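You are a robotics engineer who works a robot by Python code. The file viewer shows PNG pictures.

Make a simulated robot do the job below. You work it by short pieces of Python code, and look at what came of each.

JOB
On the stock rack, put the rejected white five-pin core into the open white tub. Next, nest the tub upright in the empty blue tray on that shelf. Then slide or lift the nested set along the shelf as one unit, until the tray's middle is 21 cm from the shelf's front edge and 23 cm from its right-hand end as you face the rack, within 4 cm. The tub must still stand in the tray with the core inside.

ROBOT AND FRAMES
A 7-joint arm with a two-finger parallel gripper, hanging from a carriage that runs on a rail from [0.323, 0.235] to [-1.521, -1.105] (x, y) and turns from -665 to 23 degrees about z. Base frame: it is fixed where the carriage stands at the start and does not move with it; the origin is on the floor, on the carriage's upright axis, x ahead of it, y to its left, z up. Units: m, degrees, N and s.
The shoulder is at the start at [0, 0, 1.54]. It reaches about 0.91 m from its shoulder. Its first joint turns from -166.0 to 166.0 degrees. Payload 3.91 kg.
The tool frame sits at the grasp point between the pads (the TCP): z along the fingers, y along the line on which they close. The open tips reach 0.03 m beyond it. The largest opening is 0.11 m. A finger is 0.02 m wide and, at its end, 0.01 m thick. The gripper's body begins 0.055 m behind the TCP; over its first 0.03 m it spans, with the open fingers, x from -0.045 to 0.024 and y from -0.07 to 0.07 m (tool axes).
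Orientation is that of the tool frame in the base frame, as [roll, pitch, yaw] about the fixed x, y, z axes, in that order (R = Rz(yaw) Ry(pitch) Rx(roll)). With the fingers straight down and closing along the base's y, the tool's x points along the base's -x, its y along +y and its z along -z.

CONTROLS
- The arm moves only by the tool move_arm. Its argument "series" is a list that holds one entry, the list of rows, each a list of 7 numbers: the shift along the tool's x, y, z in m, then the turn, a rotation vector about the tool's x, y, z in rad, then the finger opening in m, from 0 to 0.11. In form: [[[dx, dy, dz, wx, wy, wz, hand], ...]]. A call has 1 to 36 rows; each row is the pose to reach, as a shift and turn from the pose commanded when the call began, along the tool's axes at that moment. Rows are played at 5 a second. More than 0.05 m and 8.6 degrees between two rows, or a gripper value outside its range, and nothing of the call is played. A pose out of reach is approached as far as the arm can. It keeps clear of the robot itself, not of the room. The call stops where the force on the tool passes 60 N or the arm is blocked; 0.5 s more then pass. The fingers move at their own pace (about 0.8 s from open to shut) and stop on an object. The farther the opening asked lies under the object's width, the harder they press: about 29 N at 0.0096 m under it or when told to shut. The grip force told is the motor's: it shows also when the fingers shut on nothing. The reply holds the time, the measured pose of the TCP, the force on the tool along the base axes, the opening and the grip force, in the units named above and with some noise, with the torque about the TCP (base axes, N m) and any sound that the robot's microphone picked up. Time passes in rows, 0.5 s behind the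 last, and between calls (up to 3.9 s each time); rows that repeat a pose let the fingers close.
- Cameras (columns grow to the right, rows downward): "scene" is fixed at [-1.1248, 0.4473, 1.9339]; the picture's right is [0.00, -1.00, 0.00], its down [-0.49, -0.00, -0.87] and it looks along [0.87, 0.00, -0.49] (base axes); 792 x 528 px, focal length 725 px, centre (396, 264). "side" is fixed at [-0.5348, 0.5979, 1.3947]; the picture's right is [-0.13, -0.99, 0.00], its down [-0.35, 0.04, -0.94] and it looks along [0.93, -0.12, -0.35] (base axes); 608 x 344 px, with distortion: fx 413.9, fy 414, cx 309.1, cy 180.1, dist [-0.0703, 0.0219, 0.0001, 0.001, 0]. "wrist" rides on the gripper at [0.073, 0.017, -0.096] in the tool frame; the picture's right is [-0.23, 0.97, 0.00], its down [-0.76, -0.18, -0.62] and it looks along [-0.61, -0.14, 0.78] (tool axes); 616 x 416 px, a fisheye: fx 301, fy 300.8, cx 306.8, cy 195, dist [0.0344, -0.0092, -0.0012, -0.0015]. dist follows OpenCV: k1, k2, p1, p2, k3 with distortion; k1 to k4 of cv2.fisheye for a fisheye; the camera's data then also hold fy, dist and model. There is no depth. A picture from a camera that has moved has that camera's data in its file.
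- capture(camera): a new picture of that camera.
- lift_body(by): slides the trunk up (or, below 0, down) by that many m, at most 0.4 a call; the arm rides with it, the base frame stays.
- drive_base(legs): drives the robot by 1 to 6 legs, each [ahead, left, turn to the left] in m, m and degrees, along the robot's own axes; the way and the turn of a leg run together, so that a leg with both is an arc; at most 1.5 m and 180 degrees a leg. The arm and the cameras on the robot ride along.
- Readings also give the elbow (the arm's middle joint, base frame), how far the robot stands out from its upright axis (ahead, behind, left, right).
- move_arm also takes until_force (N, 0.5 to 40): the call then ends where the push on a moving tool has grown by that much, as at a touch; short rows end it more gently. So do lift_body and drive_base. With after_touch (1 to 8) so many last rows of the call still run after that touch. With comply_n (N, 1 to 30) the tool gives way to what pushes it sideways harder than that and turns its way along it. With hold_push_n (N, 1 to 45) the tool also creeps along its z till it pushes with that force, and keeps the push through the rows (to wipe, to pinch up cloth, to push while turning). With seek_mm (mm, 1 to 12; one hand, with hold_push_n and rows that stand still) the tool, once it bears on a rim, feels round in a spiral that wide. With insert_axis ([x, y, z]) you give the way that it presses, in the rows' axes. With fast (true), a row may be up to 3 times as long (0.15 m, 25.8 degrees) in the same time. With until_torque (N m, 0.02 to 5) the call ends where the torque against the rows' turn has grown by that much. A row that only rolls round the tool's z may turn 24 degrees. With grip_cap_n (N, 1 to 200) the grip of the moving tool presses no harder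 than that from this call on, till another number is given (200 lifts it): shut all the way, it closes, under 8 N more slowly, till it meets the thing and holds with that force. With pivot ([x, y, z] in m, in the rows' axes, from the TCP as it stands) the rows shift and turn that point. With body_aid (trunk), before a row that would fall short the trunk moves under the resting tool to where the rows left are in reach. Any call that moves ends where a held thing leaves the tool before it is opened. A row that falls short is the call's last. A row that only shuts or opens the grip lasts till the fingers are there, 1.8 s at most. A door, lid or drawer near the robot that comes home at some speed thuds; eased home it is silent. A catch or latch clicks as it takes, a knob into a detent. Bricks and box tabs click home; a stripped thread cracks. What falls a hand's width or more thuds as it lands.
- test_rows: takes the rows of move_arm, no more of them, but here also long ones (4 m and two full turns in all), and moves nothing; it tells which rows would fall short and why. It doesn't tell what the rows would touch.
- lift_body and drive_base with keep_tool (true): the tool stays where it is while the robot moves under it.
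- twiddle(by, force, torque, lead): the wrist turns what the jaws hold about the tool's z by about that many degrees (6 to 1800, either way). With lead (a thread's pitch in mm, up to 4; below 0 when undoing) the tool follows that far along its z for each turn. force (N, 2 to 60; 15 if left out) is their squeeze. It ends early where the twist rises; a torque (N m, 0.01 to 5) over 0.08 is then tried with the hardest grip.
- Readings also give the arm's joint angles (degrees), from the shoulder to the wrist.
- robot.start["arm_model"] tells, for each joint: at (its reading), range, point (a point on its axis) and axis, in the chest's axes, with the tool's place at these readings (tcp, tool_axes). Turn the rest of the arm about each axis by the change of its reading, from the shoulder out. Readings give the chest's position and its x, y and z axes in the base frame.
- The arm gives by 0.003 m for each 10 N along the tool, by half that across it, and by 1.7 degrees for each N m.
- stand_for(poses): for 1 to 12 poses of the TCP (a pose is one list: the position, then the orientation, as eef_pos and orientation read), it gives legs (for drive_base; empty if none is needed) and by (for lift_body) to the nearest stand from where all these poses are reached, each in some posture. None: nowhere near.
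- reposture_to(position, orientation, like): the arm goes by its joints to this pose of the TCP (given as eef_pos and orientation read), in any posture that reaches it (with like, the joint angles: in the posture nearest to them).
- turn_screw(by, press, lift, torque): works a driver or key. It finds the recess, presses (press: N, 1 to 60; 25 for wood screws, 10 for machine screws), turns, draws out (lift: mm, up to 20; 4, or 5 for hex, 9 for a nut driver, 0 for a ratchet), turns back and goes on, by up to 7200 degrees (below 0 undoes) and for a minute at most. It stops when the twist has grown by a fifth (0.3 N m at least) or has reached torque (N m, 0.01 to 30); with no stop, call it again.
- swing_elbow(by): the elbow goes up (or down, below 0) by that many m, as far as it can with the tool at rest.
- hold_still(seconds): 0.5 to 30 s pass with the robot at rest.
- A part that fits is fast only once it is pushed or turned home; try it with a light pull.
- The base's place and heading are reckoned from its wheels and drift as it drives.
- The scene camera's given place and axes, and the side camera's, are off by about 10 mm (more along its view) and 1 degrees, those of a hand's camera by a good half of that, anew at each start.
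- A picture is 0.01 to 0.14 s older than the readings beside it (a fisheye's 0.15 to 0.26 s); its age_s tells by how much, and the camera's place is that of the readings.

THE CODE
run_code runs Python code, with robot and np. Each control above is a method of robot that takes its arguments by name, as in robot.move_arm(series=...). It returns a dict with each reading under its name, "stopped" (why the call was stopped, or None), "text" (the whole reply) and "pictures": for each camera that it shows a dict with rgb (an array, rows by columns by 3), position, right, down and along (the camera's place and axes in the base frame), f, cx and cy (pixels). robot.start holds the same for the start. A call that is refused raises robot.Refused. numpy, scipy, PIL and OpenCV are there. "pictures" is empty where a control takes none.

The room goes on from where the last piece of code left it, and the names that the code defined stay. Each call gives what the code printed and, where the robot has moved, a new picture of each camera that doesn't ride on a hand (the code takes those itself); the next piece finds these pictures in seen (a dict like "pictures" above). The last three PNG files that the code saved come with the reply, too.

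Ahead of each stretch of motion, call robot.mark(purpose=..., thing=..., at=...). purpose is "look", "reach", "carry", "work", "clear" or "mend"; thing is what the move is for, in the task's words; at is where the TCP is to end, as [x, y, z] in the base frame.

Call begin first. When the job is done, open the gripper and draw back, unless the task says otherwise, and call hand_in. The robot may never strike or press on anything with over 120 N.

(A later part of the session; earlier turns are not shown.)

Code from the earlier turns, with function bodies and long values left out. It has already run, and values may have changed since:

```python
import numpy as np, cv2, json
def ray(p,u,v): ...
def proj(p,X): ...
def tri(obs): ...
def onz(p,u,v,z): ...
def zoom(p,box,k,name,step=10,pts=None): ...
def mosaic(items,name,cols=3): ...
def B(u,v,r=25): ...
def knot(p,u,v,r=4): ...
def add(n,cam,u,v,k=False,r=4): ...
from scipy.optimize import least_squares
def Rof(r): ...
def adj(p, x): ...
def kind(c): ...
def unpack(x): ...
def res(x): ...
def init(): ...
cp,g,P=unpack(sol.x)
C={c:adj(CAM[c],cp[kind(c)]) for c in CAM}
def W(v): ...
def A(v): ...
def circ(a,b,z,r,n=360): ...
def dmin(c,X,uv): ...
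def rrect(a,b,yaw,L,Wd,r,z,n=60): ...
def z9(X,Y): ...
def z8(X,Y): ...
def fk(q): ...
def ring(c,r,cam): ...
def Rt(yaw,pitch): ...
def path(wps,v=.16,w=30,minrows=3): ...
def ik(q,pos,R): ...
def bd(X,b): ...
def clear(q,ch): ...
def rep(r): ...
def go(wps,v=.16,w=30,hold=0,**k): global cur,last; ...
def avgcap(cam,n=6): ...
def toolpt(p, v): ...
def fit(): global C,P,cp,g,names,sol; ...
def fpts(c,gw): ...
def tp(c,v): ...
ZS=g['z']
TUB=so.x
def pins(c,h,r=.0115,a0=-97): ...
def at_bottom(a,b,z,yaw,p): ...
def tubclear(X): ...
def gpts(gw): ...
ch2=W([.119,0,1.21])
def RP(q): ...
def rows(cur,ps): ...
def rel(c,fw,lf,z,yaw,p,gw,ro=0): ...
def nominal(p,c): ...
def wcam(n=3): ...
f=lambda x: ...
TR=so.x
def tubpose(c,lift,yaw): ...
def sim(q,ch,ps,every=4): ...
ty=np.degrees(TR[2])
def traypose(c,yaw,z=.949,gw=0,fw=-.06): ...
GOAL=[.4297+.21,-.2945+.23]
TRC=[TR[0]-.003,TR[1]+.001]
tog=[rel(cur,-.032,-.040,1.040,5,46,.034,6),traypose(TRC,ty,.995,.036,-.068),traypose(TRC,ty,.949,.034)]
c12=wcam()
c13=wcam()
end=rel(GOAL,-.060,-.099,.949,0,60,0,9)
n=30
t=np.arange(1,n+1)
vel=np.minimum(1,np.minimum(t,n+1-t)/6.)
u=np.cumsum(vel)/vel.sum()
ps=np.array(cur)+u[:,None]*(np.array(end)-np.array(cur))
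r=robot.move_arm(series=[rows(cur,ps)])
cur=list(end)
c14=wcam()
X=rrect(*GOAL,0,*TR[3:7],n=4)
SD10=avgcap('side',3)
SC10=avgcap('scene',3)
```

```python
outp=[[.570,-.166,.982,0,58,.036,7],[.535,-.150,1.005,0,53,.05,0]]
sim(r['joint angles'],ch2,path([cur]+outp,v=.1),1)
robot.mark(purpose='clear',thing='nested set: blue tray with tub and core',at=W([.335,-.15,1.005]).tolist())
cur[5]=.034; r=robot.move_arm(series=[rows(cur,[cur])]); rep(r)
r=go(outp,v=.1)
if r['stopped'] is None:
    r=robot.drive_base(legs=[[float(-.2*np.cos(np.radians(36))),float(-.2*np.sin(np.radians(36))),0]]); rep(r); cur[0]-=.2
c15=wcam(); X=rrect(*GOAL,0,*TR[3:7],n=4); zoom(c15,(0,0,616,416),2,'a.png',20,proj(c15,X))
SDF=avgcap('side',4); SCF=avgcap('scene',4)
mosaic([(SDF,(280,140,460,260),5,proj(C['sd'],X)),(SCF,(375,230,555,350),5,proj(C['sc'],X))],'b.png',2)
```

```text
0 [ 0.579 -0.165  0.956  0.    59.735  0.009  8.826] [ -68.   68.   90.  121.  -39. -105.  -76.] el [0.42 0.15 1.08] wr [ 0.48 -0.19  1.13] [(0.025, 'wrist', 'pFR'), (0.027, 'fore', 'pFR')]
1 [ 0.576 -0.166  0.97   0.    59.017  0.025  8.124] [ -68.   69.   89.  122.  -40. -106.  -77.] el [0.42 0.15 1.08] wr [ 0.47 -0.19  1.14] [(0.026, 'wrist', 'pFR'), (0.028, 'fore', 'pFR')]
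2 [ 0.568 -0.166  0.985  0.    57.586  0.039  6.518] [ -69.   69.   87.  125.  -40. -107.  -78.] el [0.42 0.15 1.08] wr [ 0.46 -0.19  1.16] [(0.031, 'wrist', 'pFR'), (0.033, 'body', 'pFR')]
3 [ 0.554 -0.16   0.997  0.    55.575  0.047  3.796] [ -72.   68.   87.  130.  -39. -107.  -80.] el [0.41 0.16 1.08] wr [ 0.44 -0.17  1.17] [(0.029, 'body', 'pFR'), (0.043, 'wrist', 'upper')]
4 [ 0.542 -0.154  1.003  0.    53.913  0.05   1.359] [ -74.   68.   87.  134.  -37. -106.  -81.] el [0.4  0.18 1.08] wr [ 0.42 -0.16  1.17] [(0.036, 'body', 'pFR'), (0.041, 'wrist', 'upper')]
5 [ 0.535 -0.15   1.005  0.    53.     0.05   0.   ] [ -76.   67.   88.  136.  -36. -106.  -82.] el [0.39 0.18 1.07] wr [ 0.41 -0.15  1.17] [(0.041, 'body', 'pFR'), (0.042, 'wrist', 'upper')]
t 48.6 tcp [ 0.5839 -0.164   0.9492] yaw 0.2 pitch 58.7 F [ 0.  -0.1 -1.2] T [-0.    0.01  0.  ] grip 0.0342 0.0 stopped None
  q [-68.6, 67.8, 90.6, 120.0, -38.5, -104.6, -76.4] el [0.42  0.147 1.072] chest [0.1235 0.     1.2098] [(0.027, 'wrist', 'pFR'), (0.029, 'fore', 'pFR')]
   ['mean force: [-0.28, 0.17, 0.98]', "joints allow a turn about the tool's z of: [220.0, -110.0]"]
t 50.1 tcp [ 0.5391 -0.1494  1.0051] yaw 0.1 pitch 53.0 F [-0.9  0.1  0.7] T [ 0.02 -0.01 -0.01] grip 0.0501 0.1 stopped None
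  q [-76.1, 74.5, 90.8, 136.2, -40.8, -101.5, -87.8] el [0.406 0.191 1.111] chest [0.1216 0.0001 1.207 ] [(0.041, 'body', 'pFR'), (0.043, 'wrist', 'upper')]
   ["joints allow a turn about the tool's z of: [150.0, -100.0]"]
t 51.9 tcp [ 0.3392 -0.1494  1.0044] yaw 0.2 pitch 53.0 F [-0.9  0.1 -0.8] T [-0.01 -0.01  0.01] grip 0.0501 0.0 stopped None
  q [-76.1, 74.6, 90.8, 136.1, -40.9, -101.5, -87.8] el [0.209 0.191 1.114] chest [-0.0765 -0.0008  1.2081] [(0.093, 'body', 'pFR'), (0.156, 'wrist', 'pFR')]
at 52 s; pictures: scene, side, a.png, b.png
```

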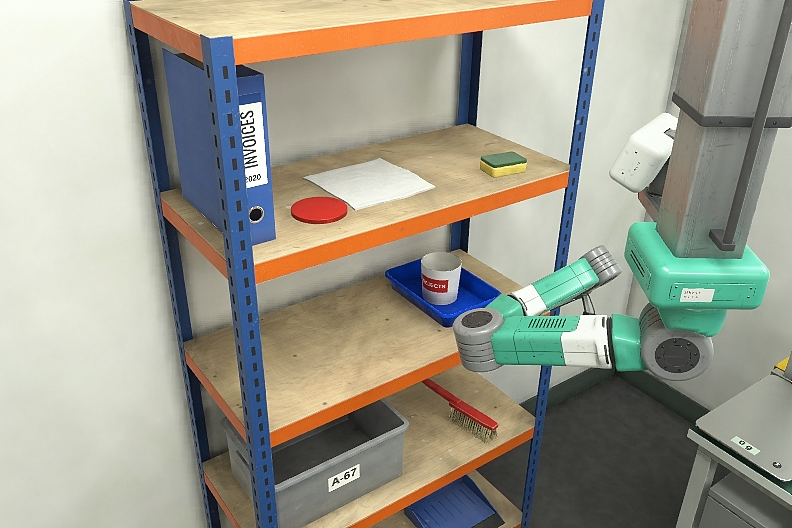

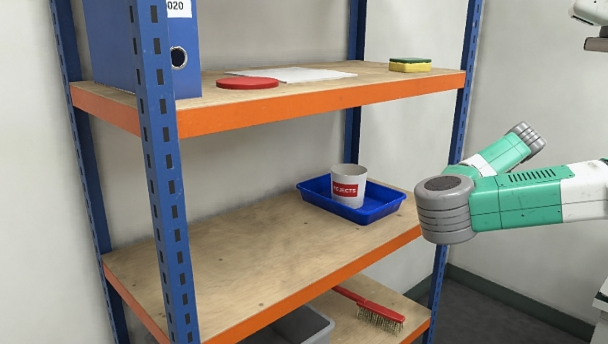

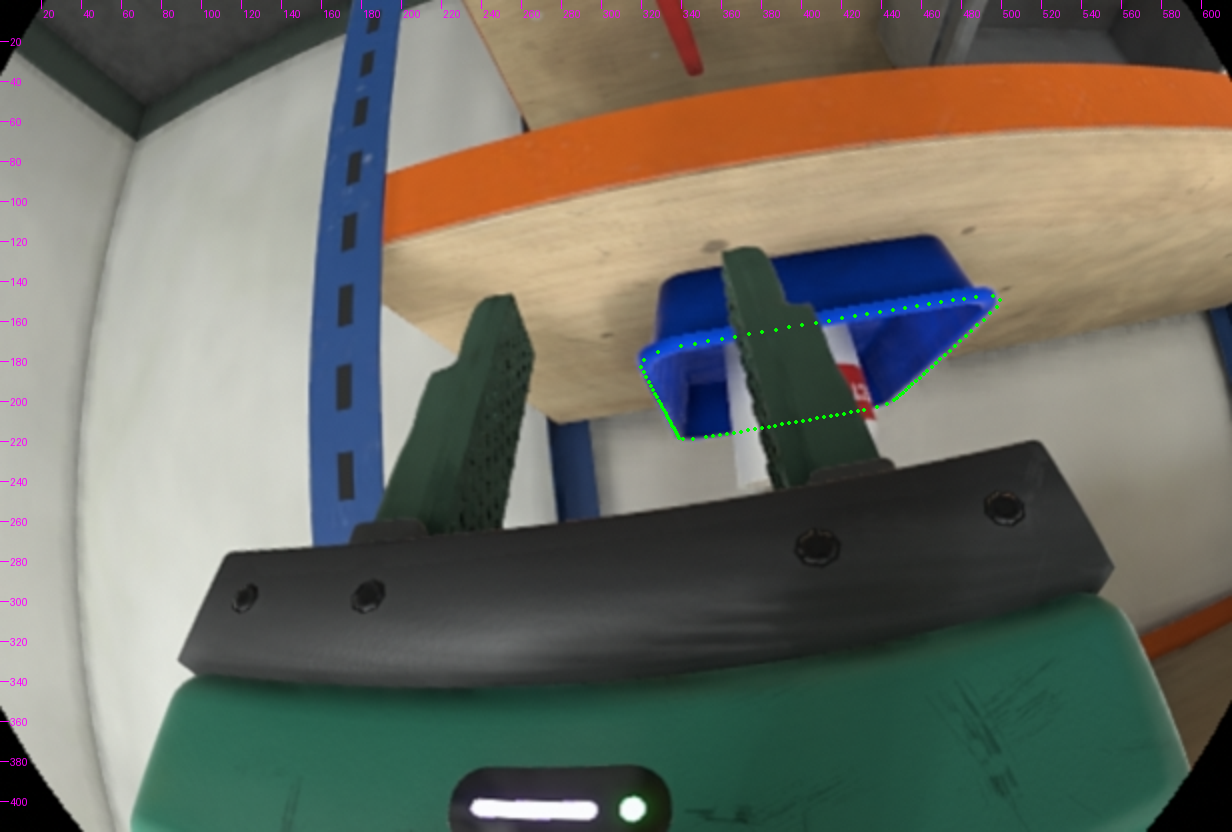

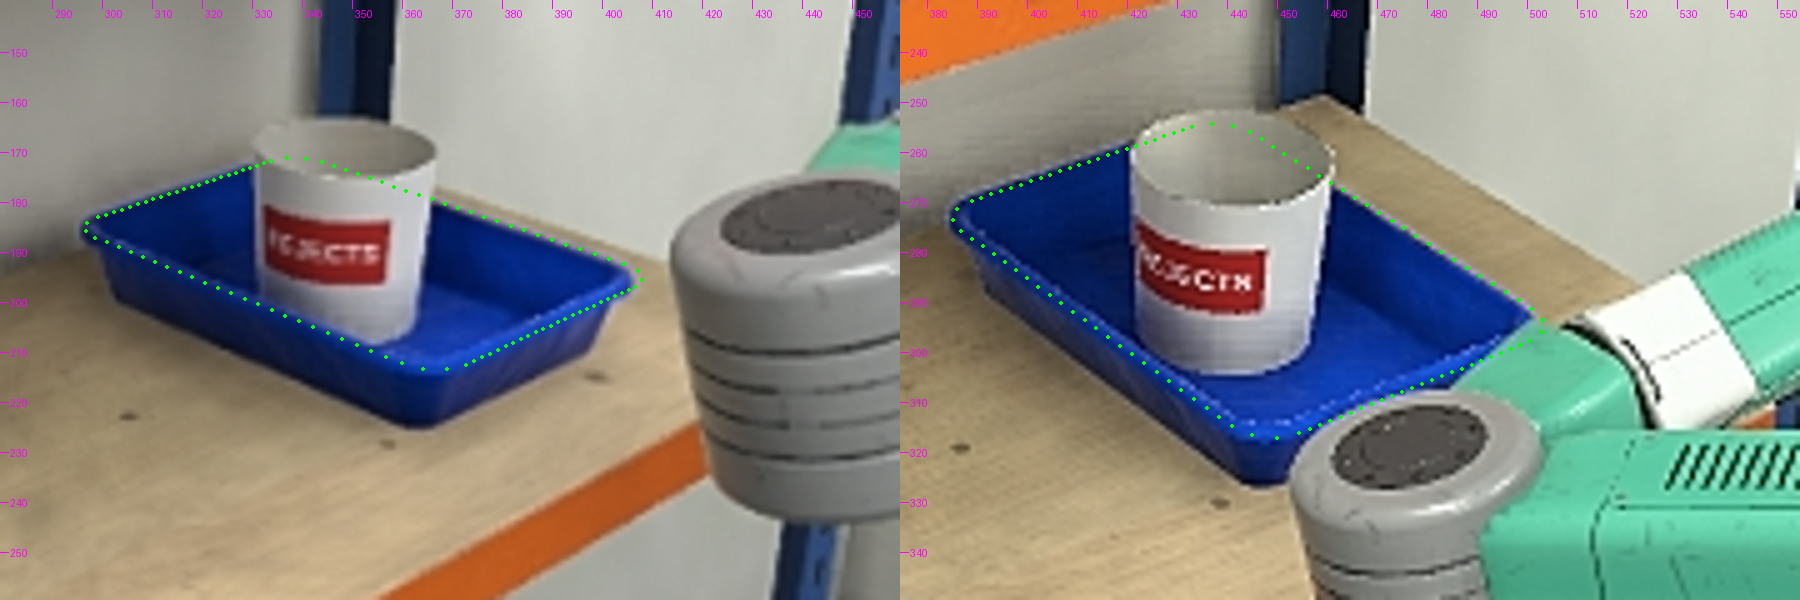

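```python
C['wf']=c15
ob=[('wf',q) for q in[(319,179),(338,216),(350,219),(440,202),(470,178),(499,149)]]+[('sd',q) for q in[(295.5,185),(315,176.3),(385,185.5),(407,195)]]+[('sc',q) for q in[(384.3,273),(405,263),(480,280)]]
bo=[('wf',q) for q in[(345,134),(400,125),(450,117.5)]]+[('sd',q) for q in[(330,211.7),(362,225.3),(385,216.3)]]+[('sc',(446,327))]
f=lambda x:[dmin(C[c],rrect(*x,*TR[3:7],n=300),uv) for c,uv in ob]+[dmin(C[c],rrect(*x,TR[3]-2*TR[7],TR[4]-2*TR[7],.012,ZS,n=300),uv) for c,uv in bo]
so=least_squares(f,[*GOAL,.01],diff_step=1e-2); print(so.x,np.round(so.fun,1))
fr=np.mean([A(onz(c15,*q,ZS))[0] for q in[(192,121),(300,92),(500,65)]]); ri=np.mean([A(onz(c15,*q,ZS))[1] for q in[(191,151),(225,174),(278,210)]])
print('front',fr,g['a0'],'right',ri,g['b0'],'-> from front %.3f, from right end %.3f'%(so.x[0]-fr,so.x[1]-ri))
zoom(SCF,(415,245,467,285),18,'a.png')
```

```text
[ 0.63967405 -0.06474516  0.01012817] [1.4 0.1 0.4 0.5 0.5 0.3 1.  1.5 0.2 1.  0.7 1.3 1.7 0.  0.6 0.9 0.4 0.5 1.  0.8]
front 0.4231453341578806 0.42972195165592697 right -0.2954303245625983 -0.29451061497547715 -> from front 0.217, from right end 0.231
at 52 s; pictures: a.png
```

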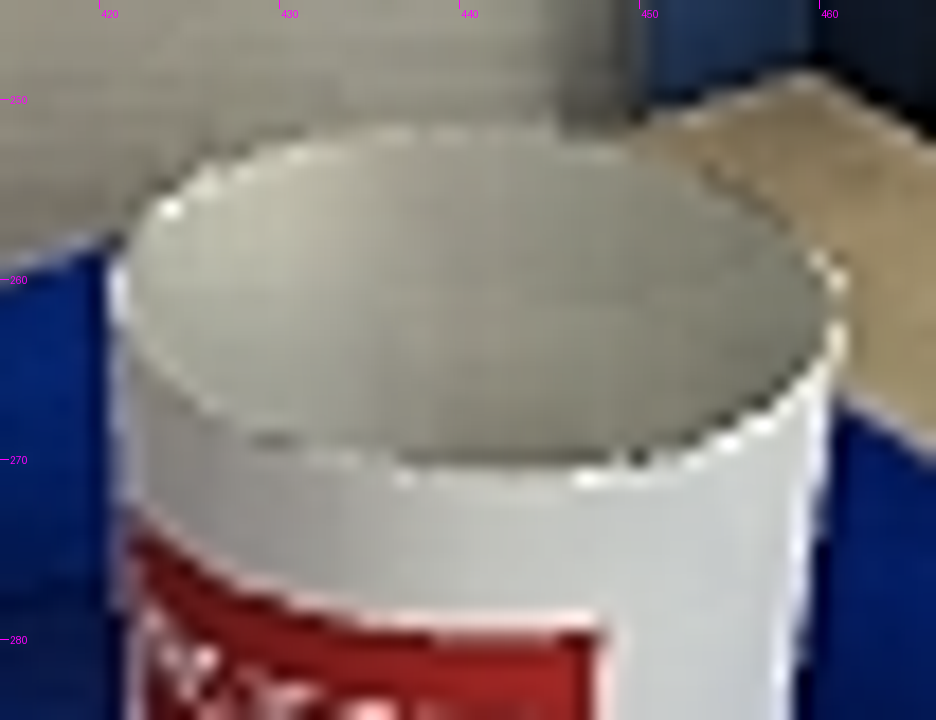

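Request:
hand_in()

```text
Handed in.
```

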